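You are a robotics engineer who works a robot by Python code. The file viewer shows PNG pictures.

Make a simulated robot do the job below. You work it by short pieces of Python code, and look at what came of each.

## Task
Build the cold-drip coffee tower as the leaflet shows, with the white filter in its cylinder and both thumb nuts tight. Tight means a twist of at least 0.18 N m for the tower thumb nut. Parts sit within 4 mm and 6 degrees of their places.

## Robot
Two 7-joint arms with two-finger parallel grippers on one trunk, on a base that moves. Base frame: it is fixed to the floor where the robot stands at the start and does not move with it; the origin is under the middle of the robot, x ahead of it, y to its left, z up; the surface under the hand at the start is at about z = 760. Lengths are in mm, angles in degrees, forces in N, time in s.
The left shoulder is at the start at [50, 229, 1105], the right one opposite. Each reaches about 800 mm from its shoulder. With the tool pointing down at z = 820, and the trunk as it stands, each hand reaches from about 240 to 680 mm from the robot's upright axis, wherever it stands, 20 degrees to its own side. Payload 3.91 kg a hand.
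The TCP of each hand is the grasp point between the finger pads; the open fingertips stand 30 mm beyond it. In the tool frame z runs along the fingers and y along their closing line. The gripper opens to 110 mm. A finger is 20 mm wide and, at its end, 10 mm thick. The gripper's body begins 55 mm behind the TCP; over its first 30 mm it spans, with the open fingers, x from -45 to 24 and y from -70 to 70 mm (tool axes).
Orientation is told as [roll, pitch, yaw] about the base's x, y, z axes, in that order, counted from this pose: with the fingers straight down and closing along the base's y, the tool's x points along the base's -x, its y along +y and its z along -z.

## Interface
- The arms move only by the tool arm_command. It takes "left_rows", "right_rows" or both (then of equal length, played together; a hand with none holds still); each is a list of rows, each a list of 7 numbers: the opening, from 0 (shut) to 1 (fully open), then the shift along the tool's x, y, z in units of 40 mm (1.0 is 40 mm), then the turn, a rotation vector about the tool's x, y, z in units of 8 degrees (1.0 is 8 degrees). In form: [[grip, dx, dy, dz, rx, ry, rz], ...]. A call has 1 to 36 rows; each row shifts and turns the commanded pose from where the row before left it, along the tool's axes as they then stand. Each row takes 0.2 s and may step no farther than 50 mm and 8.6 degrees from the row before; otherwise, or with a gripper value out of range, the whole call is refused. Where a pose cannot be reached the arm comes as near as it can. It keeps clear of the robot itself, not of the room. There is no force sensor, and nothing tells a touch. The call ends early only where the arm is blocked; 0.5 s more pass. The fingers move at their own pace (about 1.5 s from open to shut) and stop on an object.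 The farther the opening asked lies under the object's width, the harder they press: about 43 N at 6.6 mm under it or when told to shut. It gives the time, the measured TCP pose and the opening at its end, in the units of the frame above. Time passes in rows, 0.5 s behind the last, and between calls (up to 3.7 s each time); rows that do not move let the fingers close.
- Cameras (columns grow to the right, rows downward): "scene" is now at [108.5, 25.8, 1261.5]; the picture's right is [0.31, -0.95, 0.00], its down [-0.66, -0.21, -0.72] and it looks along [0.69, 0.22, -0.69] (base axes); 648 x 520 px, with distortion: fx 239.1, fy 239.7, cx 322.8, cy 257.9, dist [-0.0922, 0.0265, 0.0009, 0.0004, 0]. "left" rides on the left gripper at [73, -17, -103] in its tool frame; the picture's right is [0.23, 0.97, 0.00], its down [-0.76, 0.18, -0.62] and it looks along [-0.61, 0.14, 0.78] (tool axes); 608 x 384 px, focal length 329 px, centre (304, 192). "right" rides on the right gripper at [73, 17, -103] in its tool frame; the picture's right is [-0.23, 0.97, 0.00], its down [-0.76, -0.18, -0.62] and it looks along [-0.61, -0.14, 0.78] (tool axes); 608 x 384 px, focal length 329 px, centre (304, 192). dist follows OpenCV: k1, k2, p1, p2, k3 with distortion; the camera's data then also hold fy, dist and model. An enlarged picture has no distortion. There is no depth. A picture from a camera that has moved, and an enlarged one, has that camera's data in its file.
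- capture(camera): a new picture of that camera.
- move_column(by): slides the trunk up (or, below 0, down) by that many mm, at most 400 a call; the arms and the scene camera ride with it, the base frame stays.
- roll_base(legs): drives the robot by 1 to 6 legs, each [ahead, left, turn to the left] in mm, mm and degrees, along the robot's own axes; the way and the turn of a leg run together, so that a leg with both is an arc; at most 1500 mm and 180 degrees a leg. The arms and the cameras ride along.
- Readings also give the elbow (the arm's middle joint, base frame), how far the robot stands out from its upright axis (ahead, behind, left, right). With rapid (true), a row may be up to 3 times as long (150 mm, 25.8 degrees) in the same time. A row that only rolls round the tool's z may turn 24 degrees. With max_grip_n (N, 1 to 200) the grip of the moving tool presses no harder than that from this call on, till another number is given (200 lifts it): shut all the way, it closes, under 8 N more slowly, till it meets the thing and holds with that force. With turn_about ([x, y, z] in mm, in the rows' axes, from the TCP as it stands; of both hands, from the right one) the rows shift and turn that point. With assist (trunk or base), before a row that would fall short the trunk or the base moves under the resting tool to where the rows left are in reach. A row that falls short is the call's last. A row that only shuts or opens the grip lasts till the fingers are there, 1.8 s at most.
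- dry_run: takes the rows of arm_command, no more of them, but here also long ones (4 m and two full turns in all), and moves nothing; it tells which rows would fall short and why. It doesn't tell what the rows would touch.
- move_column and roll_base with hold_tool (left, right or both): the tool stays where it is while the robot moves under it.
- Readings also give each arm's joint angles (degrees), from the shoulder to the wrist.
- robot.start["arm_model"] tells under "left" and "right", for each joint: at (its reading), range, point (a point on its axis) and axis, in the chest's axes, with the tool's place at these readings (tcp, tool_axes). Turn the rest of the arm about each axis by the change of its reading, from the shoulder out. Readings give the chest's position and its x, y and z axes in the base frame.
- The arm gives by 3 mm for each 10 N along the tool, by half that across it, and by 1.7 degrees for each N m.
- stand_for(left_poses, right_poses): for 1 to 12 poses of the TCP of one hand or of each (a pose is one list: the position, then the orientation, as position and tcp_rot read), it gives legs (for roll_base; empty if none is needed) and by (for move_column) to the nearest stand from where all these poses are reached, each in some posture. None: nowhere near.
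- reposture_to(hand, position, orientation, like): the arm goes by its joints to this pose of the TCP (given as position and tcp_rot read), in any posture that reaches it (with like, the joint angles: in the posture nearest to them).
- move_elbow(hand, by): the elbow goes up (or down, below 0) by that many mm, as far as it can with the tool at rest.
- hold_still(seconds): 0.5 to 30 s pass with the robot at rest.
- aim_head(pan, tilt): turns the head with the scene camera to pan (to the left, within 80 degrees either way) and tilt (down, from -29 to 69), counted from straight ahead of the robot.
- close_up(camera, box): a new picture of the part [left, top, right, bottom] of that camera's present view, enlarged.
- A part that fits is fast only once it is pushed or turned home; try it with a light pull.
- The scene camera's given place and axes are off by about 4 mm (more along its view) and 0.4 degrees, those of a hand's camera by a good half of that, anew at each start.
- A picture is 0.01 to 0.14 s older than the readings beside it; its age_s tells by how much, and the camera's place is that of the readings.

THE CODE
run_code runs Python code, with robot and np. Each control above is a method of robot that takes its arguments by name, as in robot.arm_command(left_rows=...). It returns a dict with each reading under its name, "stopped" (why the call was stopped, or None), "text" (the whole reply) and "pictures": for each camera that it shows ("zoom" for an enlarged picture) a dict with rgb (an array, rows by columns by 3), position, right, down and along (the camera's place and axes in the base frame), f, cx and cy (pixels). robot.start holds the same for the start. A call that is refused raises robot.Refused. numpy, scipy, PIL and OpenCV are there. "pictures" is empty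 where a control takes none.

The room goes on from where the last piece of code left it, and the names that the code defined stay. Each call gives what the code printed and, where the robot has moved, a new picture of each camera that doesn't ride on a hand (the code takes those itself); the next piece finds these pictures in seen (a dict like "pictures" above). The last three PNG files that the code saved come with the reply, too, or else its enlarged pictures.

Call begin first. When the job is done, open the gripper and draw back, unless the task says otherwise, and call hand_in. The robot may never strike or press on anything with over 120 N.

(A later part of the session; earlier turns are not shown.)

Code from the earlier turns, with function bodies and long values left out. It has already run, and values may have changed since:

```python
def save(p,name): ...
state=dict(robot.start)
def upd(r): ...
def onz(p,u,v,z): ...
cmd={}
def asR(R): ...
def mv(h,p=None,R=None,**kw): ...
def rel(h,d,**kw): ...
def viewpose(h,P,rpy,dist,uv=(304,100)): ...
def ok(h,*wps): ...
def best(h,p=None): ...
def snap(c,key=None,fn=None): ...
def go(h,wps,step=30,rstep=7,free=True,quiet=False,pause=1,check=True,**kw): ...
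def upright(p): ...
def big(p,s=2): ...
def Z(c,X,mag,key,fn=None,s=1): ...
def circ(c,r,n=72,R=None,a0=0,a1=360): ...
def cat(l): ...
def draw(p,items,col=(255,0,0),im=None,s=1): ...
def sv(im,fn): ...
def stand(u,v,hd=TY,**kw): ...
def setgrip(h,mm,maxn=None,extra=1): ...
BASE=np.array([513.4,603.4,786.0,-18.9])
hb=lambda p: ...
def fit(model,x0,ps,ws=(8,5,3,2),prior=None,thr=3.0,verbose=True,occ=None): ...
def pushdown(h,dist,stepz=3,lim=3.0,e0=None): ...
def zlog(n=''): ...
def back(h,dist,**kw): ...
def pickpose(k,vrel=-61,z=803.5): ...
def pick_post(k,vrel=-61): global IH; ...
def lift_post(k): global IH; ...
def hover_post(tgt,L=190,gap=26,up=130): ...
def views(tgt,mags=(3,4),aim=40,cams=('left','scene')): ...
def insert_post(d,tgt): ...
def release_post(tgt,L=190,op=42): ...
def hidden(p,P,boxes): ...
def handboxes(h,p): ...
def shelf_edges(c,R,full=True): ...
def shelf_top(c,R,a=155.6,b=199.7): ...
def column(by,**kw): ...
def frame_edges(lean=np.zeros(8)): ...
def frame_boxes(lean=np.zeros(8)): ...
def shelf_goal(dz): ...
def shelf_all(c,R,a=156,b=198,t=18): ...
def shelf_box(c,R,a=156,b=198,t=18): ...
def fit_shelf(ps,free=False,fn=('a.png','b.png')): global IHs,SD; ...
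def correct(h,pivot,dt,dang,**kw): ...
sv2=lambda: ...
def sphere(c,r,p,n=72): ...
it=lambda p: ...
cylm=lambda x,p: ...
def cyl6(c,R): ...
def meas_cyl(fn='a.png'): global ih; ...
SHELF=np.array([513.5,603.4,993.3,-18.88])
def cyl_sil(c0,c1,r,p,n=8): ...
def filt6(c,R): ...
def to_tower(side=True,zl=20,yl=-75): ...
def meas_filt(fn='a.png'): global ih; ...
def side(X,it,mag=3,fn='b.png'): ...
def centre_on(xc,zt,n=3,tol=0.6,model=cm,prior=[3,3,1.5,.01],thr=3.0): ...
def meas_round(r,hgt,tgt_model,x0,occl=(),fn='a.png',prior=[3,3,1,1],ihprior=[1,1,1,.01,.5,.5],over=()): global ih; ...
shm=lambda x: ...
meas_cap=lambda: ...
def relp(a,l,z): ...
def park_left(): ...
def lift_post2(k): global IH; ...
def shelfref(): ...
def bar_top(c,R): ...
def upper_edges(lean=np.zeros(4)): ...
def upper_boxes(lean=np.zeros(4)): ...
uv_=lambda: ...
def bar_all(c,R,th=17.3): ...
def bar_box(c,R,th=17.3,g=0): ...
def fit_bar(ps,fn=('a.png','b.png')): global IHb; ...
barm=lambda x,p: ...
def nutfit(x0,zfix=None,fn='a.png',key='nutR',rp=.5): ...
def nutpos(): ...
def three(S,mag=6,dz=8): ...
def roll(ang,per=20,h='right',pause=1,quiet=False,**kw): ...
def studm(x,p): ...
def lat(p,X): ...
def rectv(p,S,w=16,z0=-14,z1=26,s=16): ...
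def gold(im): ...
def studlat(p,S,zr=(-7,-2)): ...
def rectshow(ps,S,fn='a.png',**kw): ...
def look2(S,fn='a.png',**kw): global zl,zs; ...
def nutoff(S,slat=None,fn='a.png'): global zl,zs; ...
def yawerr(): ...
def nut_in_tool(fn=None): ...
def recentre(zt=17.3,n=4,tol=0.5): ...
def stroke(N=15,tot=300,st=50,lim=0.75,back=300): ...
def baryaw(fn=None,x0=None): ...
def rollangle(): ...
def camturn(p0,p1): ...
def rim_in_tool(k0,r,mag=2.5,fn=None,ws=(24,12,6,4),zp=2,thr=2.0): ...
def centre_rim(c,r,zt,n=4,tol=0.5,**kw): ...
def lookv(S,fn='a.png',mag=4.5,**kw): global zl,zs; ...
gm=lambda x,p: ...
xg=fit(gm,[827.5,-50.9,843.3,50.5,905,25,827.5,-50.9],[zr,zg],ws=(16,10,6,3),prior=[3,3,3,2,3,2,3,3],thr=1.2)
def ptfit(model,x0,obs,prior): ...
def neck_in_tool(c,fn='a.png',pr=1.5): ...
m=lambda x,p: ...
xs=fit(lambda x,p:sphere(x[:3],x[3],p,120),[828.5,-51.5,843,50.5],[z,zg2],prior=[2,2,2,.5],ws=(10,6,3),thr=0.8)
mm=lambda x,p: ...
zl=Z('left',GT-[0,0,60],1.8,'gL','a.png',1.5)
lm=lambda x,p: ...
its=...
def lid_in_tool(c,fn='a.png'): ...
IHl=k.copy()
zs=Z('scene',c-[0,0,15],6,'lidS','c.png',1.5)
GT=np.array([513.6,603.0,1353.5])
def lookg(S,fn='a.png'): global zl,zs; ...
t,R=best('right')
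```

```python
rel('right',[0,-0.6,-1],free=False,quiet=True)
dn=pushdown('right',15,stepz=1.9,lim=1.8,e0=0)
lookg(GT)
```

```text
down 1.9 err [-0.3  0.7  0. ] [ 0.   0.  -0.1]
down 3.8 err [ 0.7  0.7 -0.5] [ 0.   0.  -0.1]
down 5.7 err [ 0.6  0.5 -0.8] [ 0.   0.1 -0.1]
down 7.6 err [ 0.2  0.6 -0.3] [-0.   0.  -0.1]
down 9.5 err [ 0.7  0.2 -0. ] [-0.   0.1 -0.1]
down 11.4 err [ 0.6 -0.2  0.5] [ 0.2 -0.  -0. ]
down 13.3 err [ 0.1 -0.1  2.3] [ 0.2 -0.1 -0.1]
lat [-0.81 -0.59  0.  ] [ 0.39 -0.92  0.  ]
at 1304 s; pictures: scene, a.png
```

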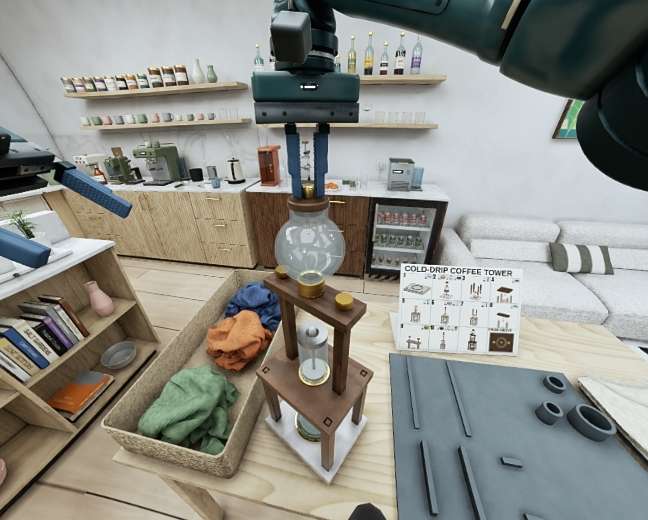

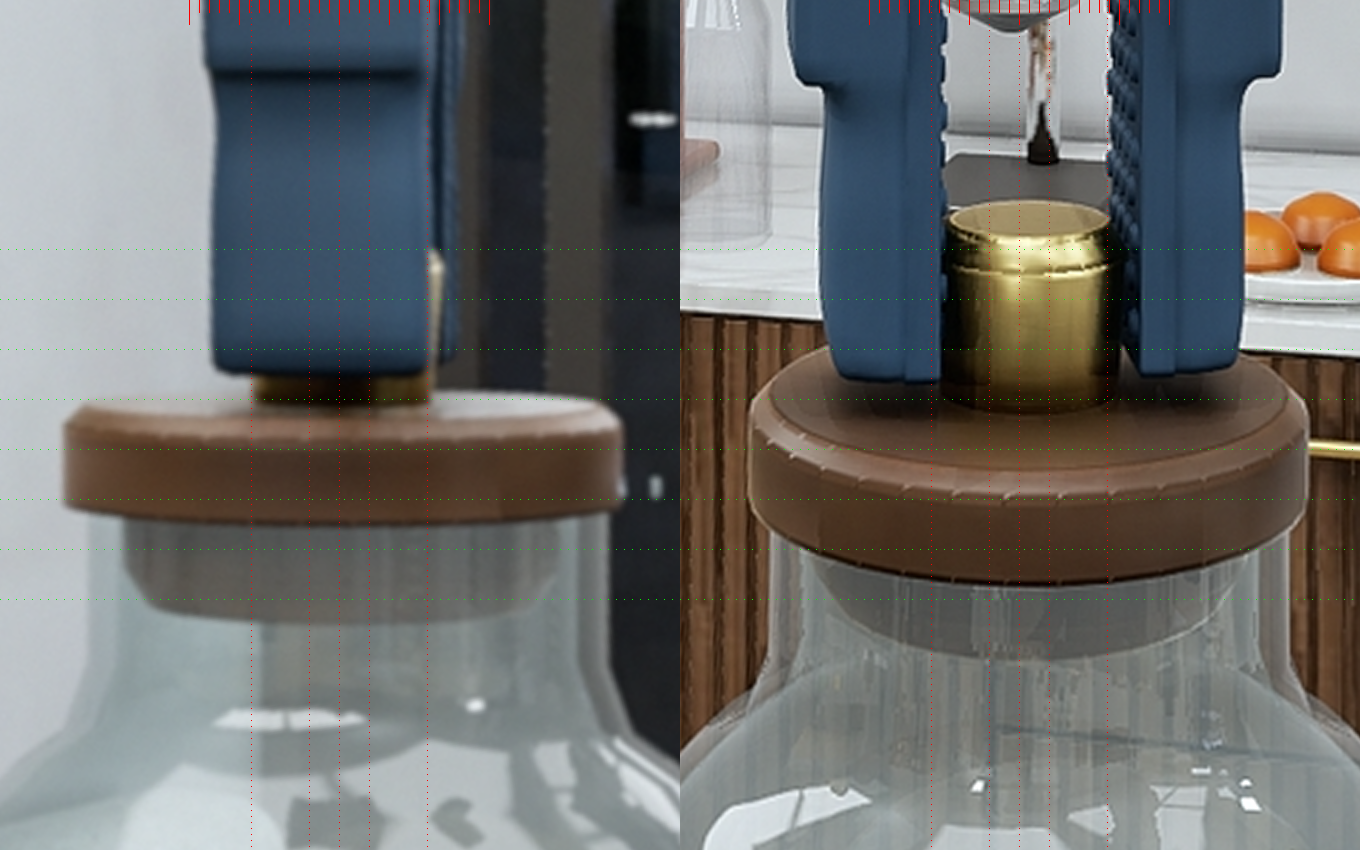

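```python
rel('right',[0,0,1.8],free=False,step=2)
setgrip('right',60,200)
mv('right',[cmd['right'][0][0],cmd['right'][0][1],1420],None,step=6)
t,R=best('right'); print('tips z',t[2]-30)
lookg(GT,'a.png')
p=snap('right'); save(big(p,2),'b.png')
```

```text
right cmd [ 513.8  603.3 1396. ] [ 0.   0.  29.9] err [ 0.5 -0.2  0.5] [ 0.1  0.  -0.1] gap 17.9 q [132, -12, -96, 43, 130, -109, 39] t 1304.4
right cmd [ 513.8  603.3 1396. ] [ 0.   0.  29.9] err [ 0.2 -0.  -0.3] [0.  0.  0.2] gap 60.8 q [132, -12, -96, 43, 130, -109, 39] t 1305.6
right cmd [ 513.8  603.3 1420. ] [ 0.   0.  29.9] err [-0.2 -0.4  0.1] [0.1 0.  0.2] gap 60.8 q [134, -16, -95, 34, 129, -114, 35] t 1307.0
tips z 1390.111787227884
lat [-0.81 -0.59  0.  ] [ 0.39 -0.92  0.  ]
at 1307 s; pictures: scene, a.png, b.png
```

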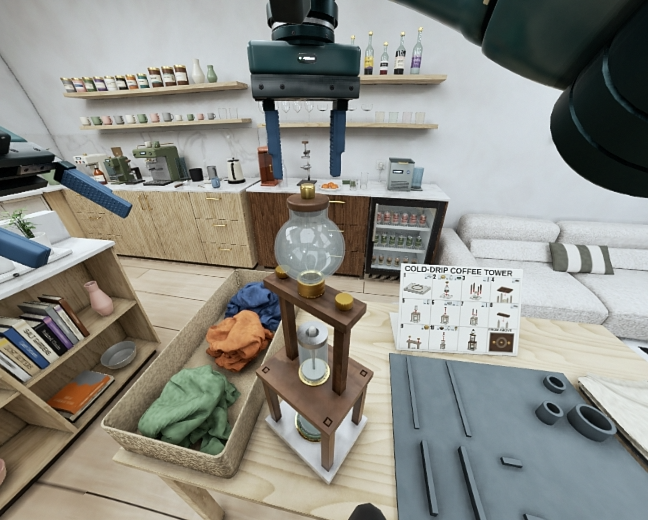

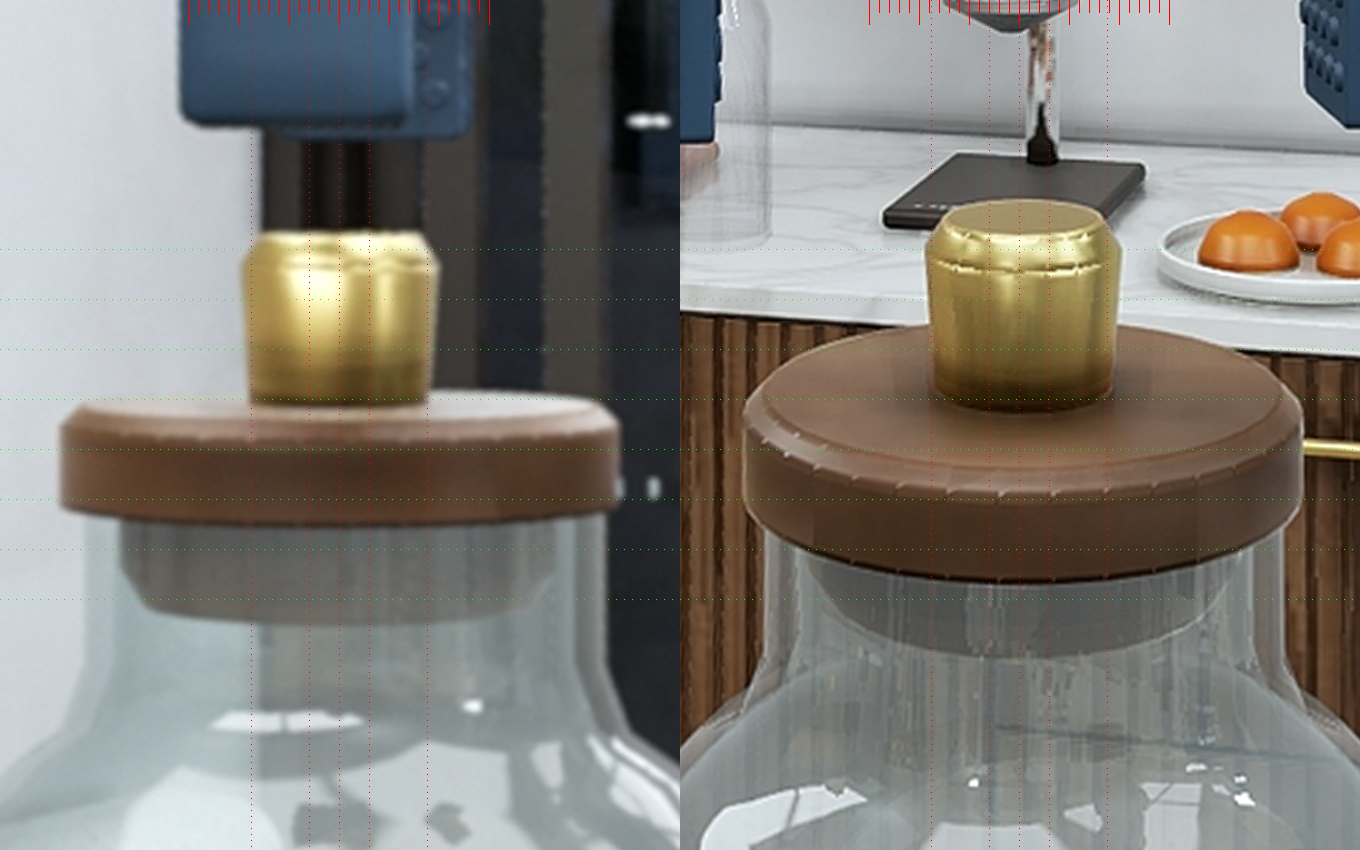

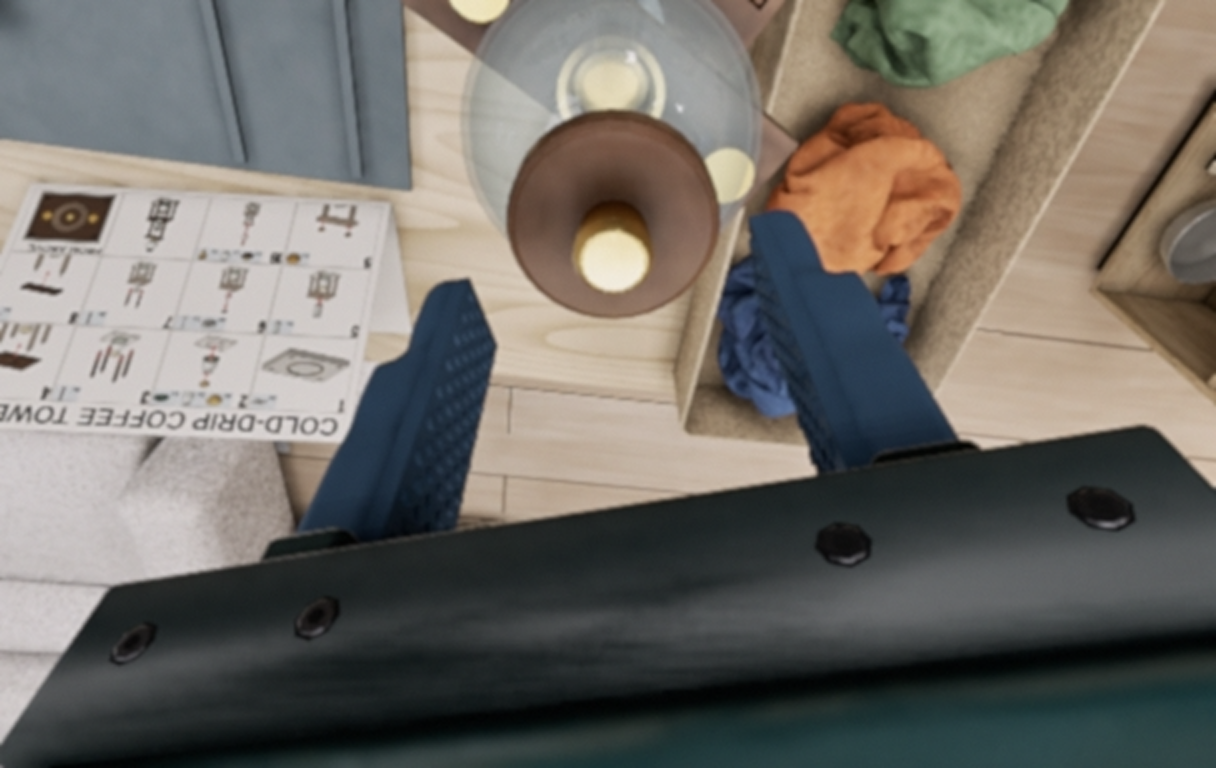

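```python
go('right',[([479,578,1420],None),([530,440,1415],None)],step=12)
mv('right',[540,330,1300],[0,0,20],step=25)
setgrip('right',110,200)
mv('left',[330,900,1280],[0,-35,-58])
upd(robot.aim_head(pan=12,tilt=42))
A=np.array([513.5,603.3,0])
z1=Z('scene',A+[0,0,1270],3.0,'f1','a.png',1.5)
z2=Z('scene',A+[0,0,1060],3.6,'f2','b.png',1.5)
z3=Z('scene',A+[0,0,860],4.2,'f3','c.png',1.5)
```

```text
right cmd [ 530.  440. 1415.] [ 0.1  0.  29.9] err [ 1.5 -1.5  0.4] [0.1 0.  0.1] gap 60.8 q [136, 18, -96, 72, 130, -111, 38] t 1310.9
right cmd [ 540.  330. 1300.] [ 0.  0. 20.] err [ 0.8  1.  -0. ] [-0.1 -0.1  0.1] gap 60.8 q [130, 43, -102, 101, 122, -100, 47] t 1312.9
right cmd [ 540.3  330.4 1300. ] [-0. -0. 20.] err [0.4 0.2 0.9] [-0.1 -0.   0.1] gap 110.0 q [130, 43, -102, 101, 122, -100, 47] t 1314.0
left cmd [ 330.  900. 1280.] [  0. -35. -58.] err [-0.6 -1.2  0.3] [ 0.1  0.1 -0.1] gap 109.8 q [68, 110, -43, 111, 137, -92, -54] t 1315.5
at 1317 s; pictures: scene, a.png, b.png, c.png
```

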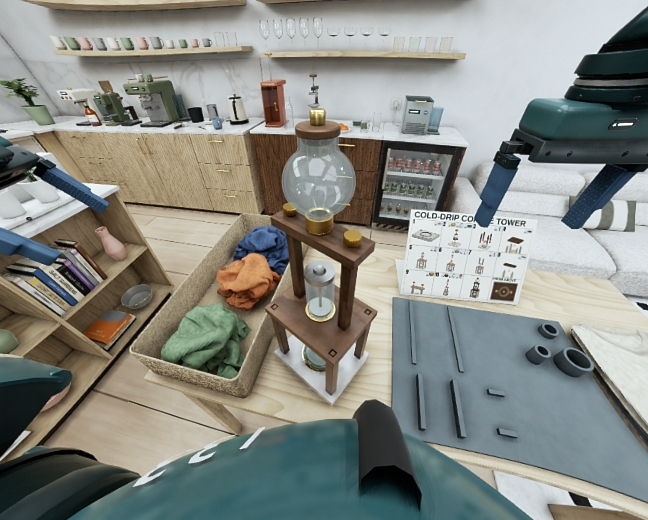

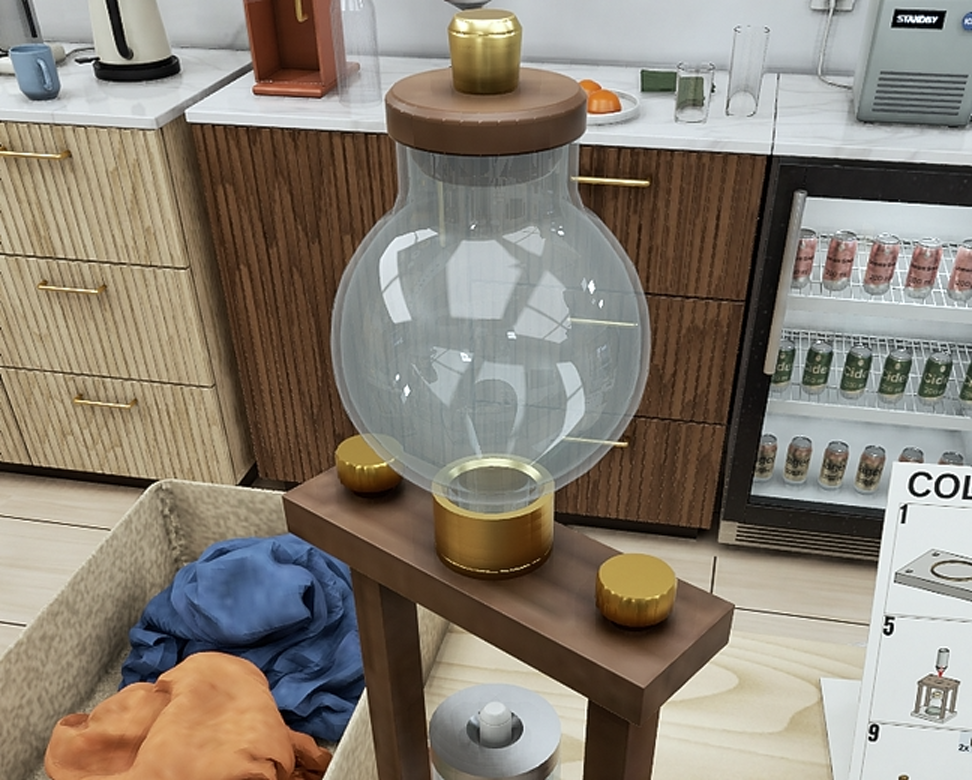

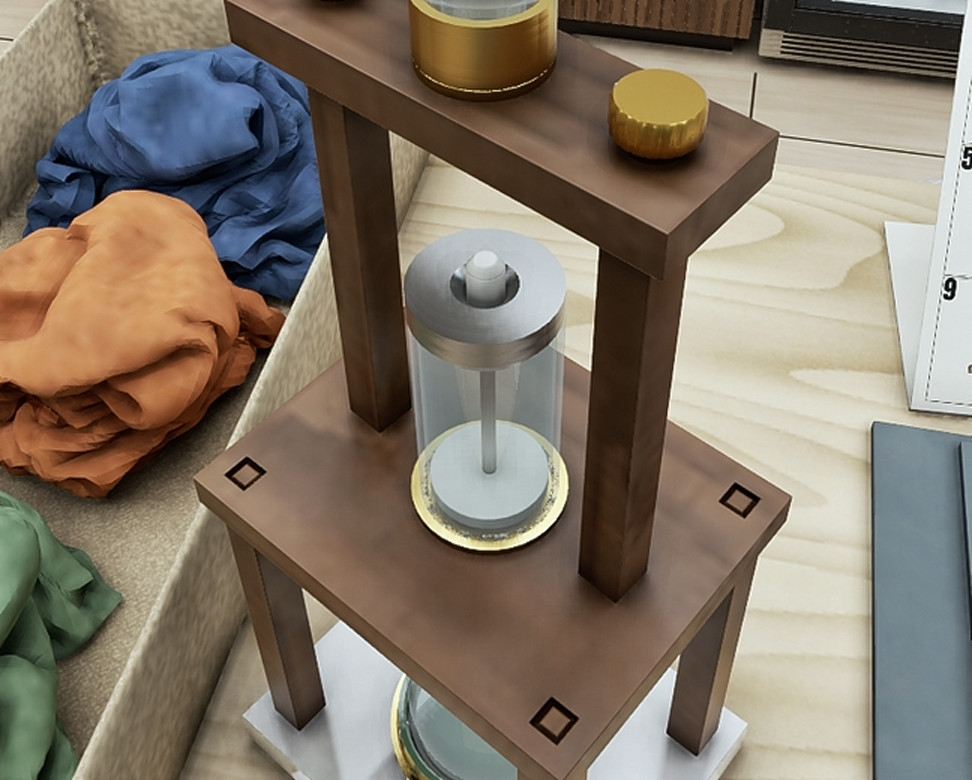

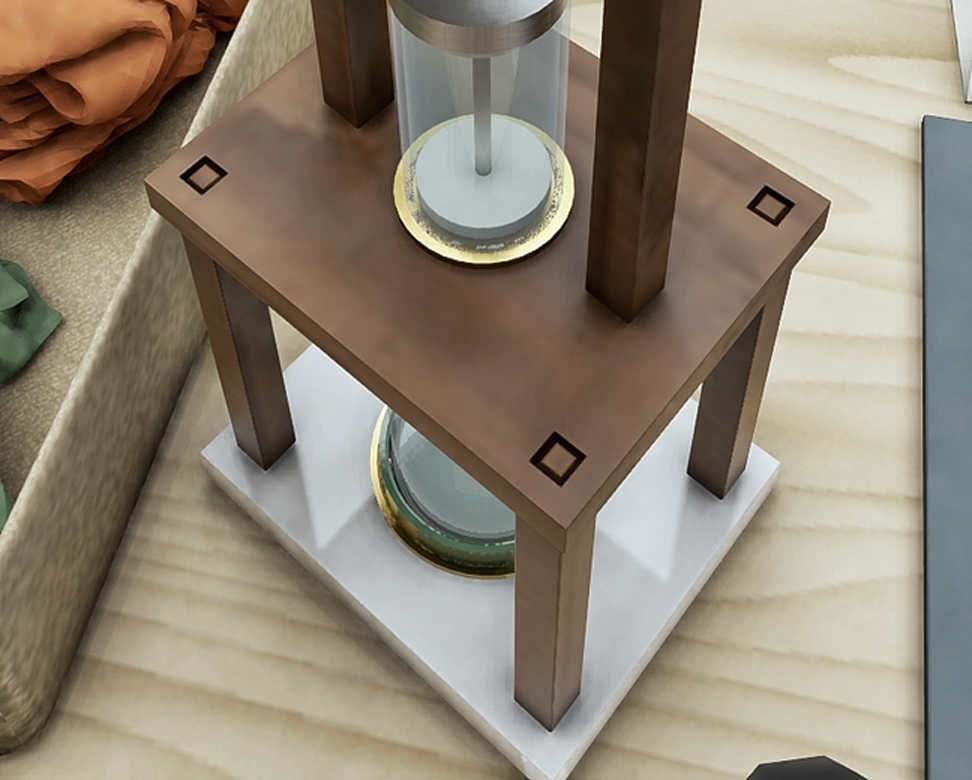

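```python
Pv,Rv=viewpose('right',A+[0,0,900],[0,-52,95],380); print(Pv)
print(ok('right',([540,300,1200],asR([0,-20,70])),(Pv,Rv)))
go('right',[([540,300,1200],[0,-20,70]),(Pv,Rv)],step=25)
p=snap('right'); save(big(upright(p) if False else p,2),'c.png')
z1=Z('right',A+[0,0,885],1.7,'f4','a.png',1.8)
z2=Z('right',A+[0,0,1060],1.7,'f5','b.png',1.8)
```

```text
[516.15 362.73 998.6 ]
True
right cmd [516.1 362.7 998.6] [  0. -52.  95.] err [ 0.3 -2.1 -0.1] [-0.1 -0.3 -0. ] gap 110.0 q [74, 66, -102, 113, 126, -34, -71] t 1320.7
at 1321 s; pictures: scene, c.png, a.png, b.png
```

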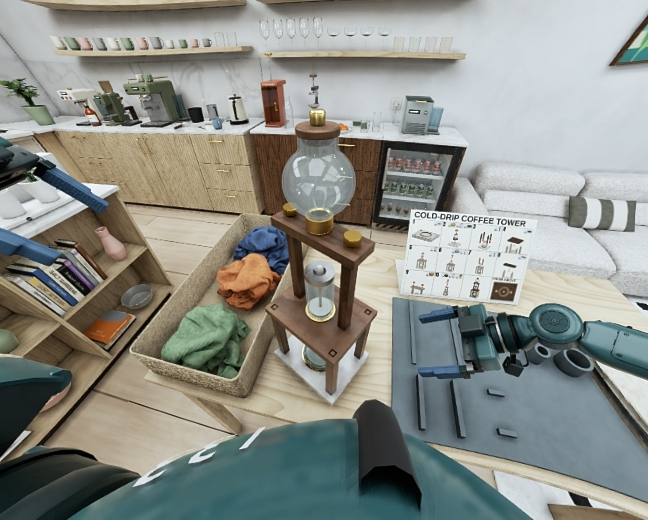

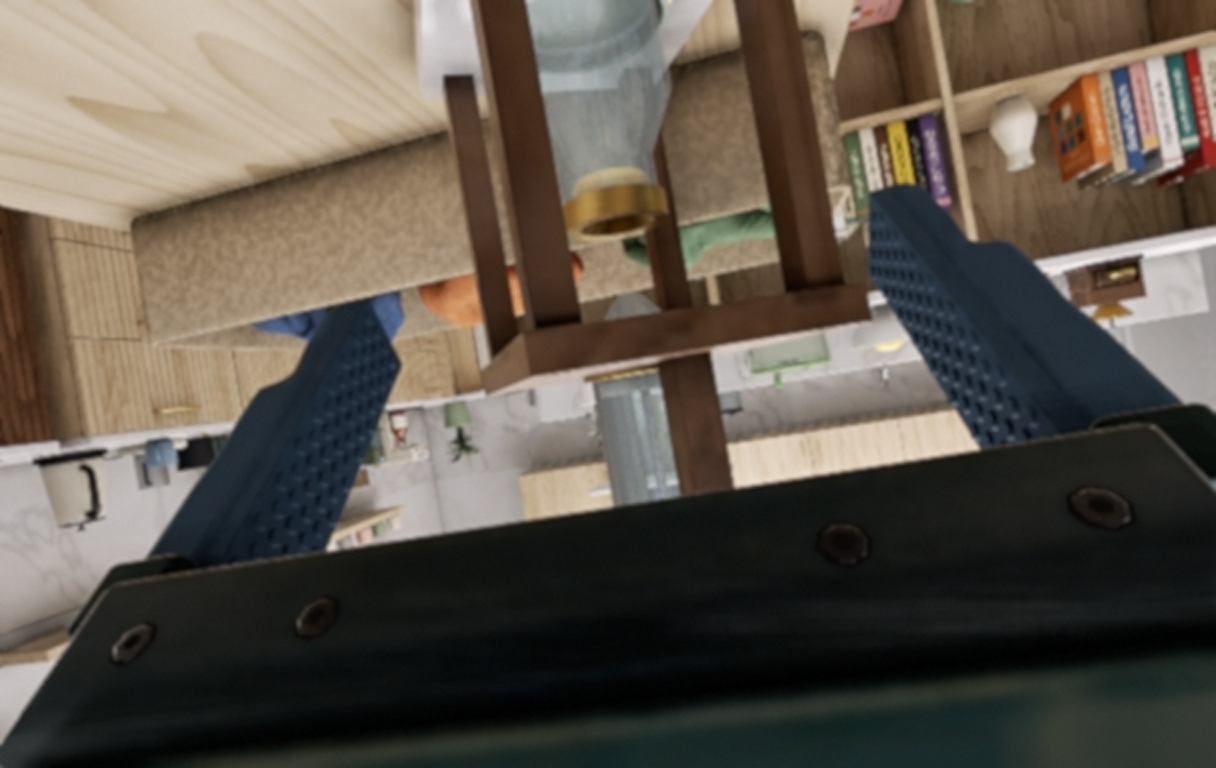

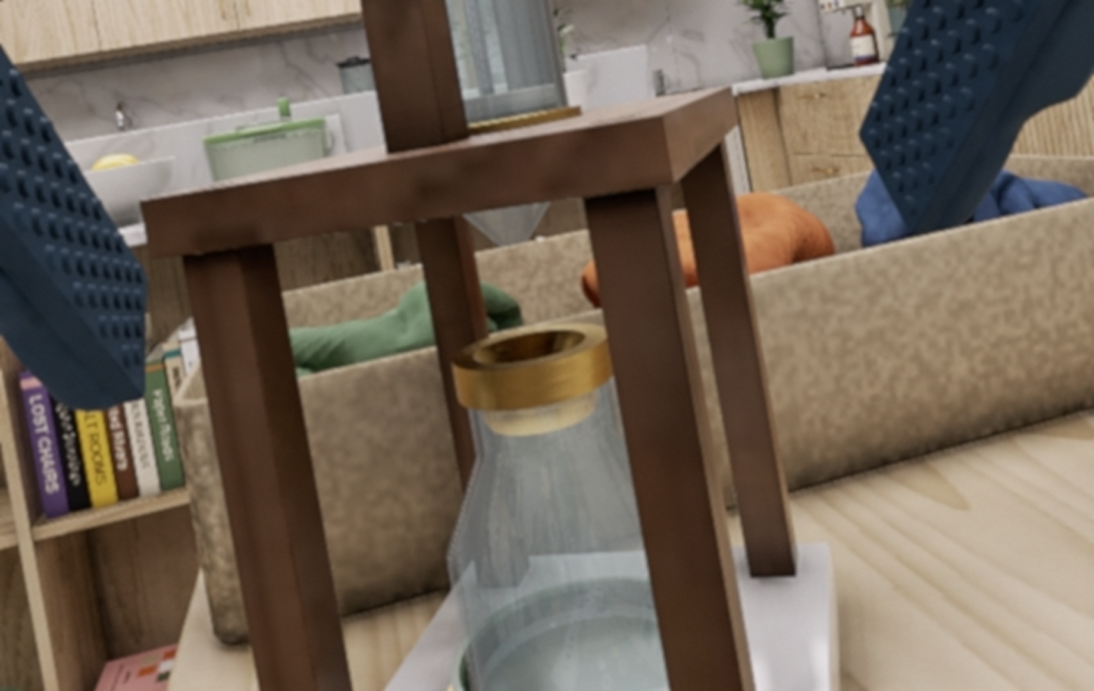

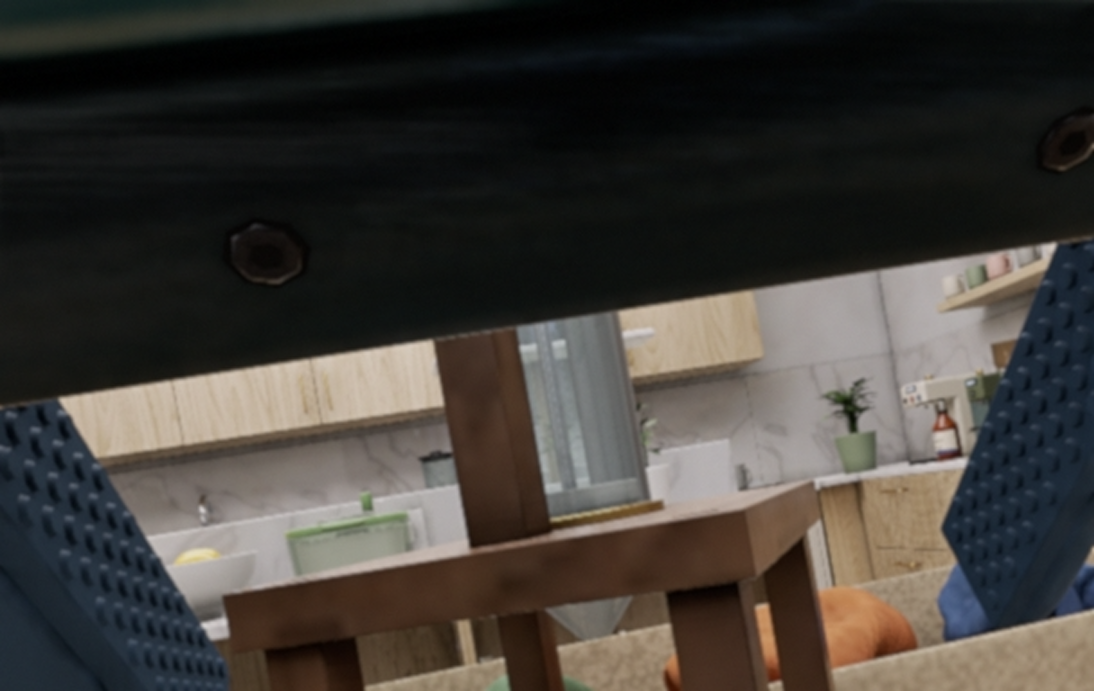

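```python
go('right',[([530,280,1150],[0,-25,75]),([520,230,1220],[0,0,40])],step=25)
print('BASE',BASE,'SHELF',SHELF)
z3=Z('scene',A+[0,0,900],3.2,'f3',None,1.5); z1=Z('scene',A+[0,0,1280],2.8,'f1',None,1.5)
xs=fit(shm,SHELF,[z3],ws=(8,5,3,2),prior=[3,3,1,2])
xb=baryaw()
xl=fit(lambda x,p:cat([circ(x[:3],7.9,36),circ(x[:3]-[0,0,18.3],27.9,72,a0=100,a1=310)]),[513.6,603,1380],[z1],ws=(8,5,3),prior=[2,2,1])
xg=fit(lambda x,p:sphere(x[:3],50.8,p,100),[513.6,603,1289],[z1],ws=(8,5,3),prior=[2,2,1],thr=1.5)
its=[circ(A+[0,0,zz],1.0,6) for zz in (786,993,1115,1211,1237,1289,1353,1380)]
sv(draw(z3,[shm(xs,z3)]),'a.png'); sv(draw(z1,its+[sphere(xg[:3],50.8,z1,60)]),'b.png')
upd(robot.hold_still(seconds=3))
upd(robot.aim_head(pan=0,tilt=42))
```

```text
right cmd [ 520.  230. 1220.] [ 0.  0. 40.] err [1.3 0.5 0.8] [-0.4 -0.  -0.2] gap 110.0 q [123, 65, -102, 117, 110, -100, 22] t 1324.1
BASE [513.4 603.4 786.  -18.9] SHELF [513.5  603.4  993.3  -18.88]
Traceback (most recent call last):
  File "code181", line 4, in <module>
    xs=fit(shm,SHELF,[z3],ws=(8,5,3,2),prior=[3,3,1,2])
  File "code62", line 13, in fit
    P,T=model(x,p); e,n,g=edges(p,P,T,w,thr)
        ~~~~~^^^^^
TypeError: <lambda>() takes 1 positional argument but 2 were given
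at 1324 s; pictures: scene, 2165_zoom.png, 2167_zoom.png
```

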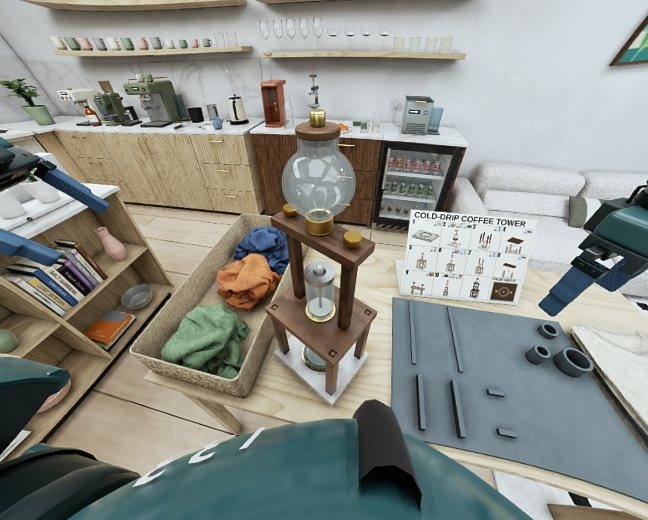

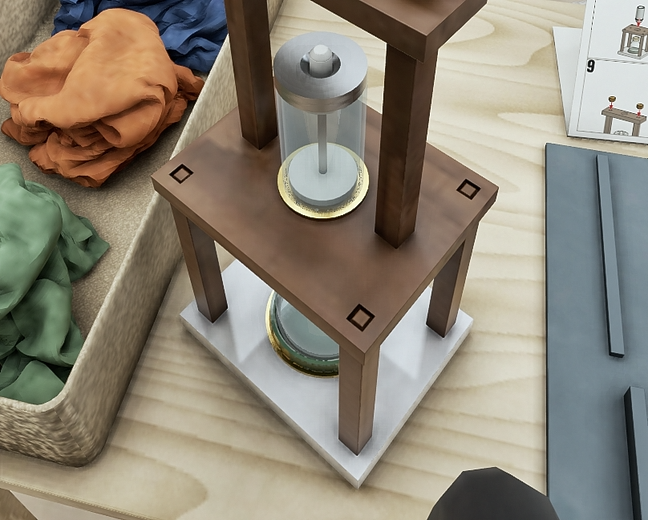

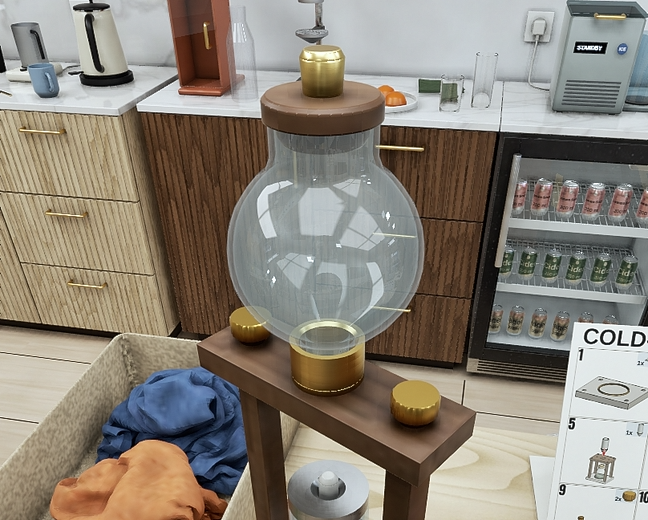

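```python
xs=fit(lambda x,p:shm(x),SHELF,[z3],ws=(8,5,3,2),prior=[3,3,1,2])
print('base corners',[ (onz(z3,u*1.5,v*1.5,786)).round(1) for u,v in((179,314),(359,481),(473,319))])
cs=[onz(z3,u*1.5,v*1.5,786) for u,v in((179,314),(473,319))]; print('base centre',((cs[0]+cs[1])/2).round(1))
xb=baryaw()
xl=fit(lambda x,p:cat([circ(x[:3],7.9,36),circ(x[:3]-[0,0,18.3],27.9,72)]),[513.6,603,1380],[z1],ws=(8,5,3),prior=[2,2,1])
xg=fit(lambda x,p:sphere(x[:3],50.8,p,100),[513.6,603,1289],[z1],ws=(8,5,3),prior=[2,2,1],thr=1.5)
its=[circ(A+[0,0,zz],1.0,6) for zz in (786,993,1115,1211,1237,1289,1353,1380)]
sv(draw(z3,[shm(xs)]),'a.png'); sv(draw(z1,its+[sphere(xg[:3],50.8,z1,60)]),'b.png')
upd(robot.hold_still(seconds=3));
```

```text
fit [513.37 603.61 993.78 -19.18] n [145] med 0.32 inl 0.84
base corners [array([466.3, 730.3, 786. ]), array([398.6, 530.8, 786. ]), array([558.5, 477.2, 786. ])]
base centre [512.4 603.7 786. ]
bar [ 514.39  603.72 1211.39   70.95    0.15    0.11] 82
fit [ 513.34  602.42 1381.27] n [95] med 0.52 inl 0.64
fit [ 513.73  602.56 1289.76] n [85] med 0.72 inl 0.6
at 1327 s; pictures: scene, a.png, b.png
```

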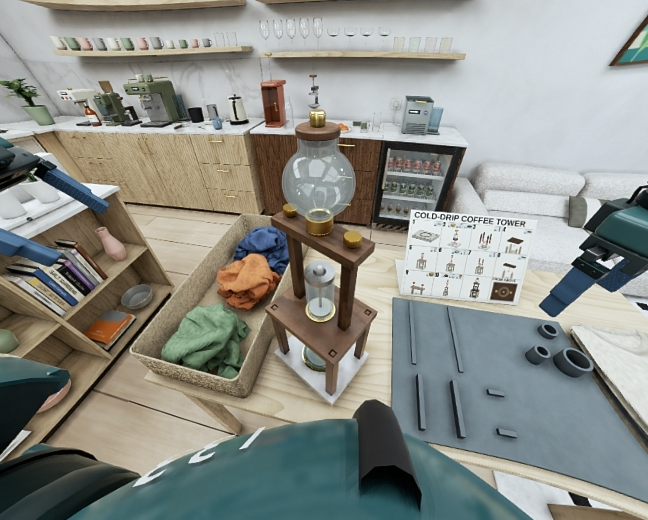

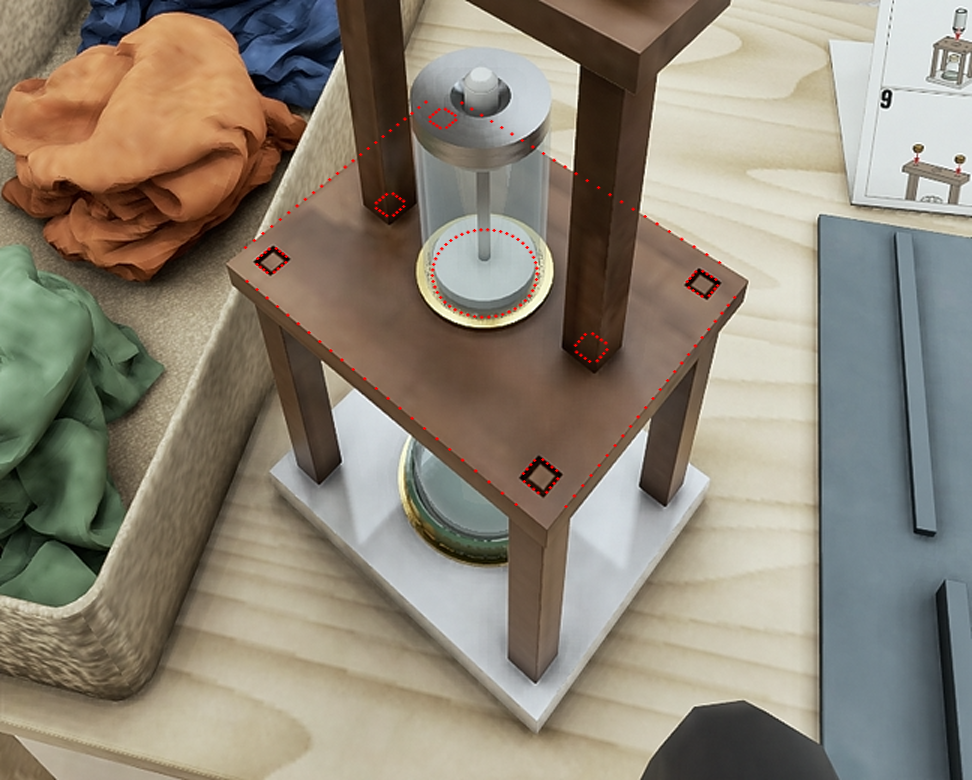

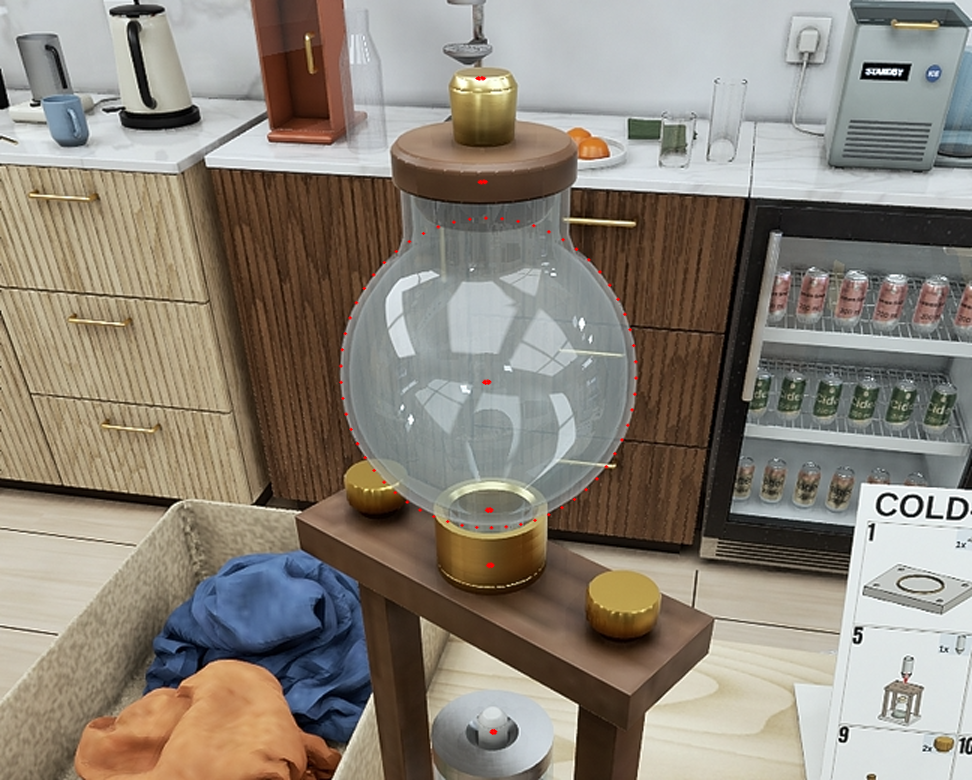

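Request:
hand_in()

```text
Handed in.
```

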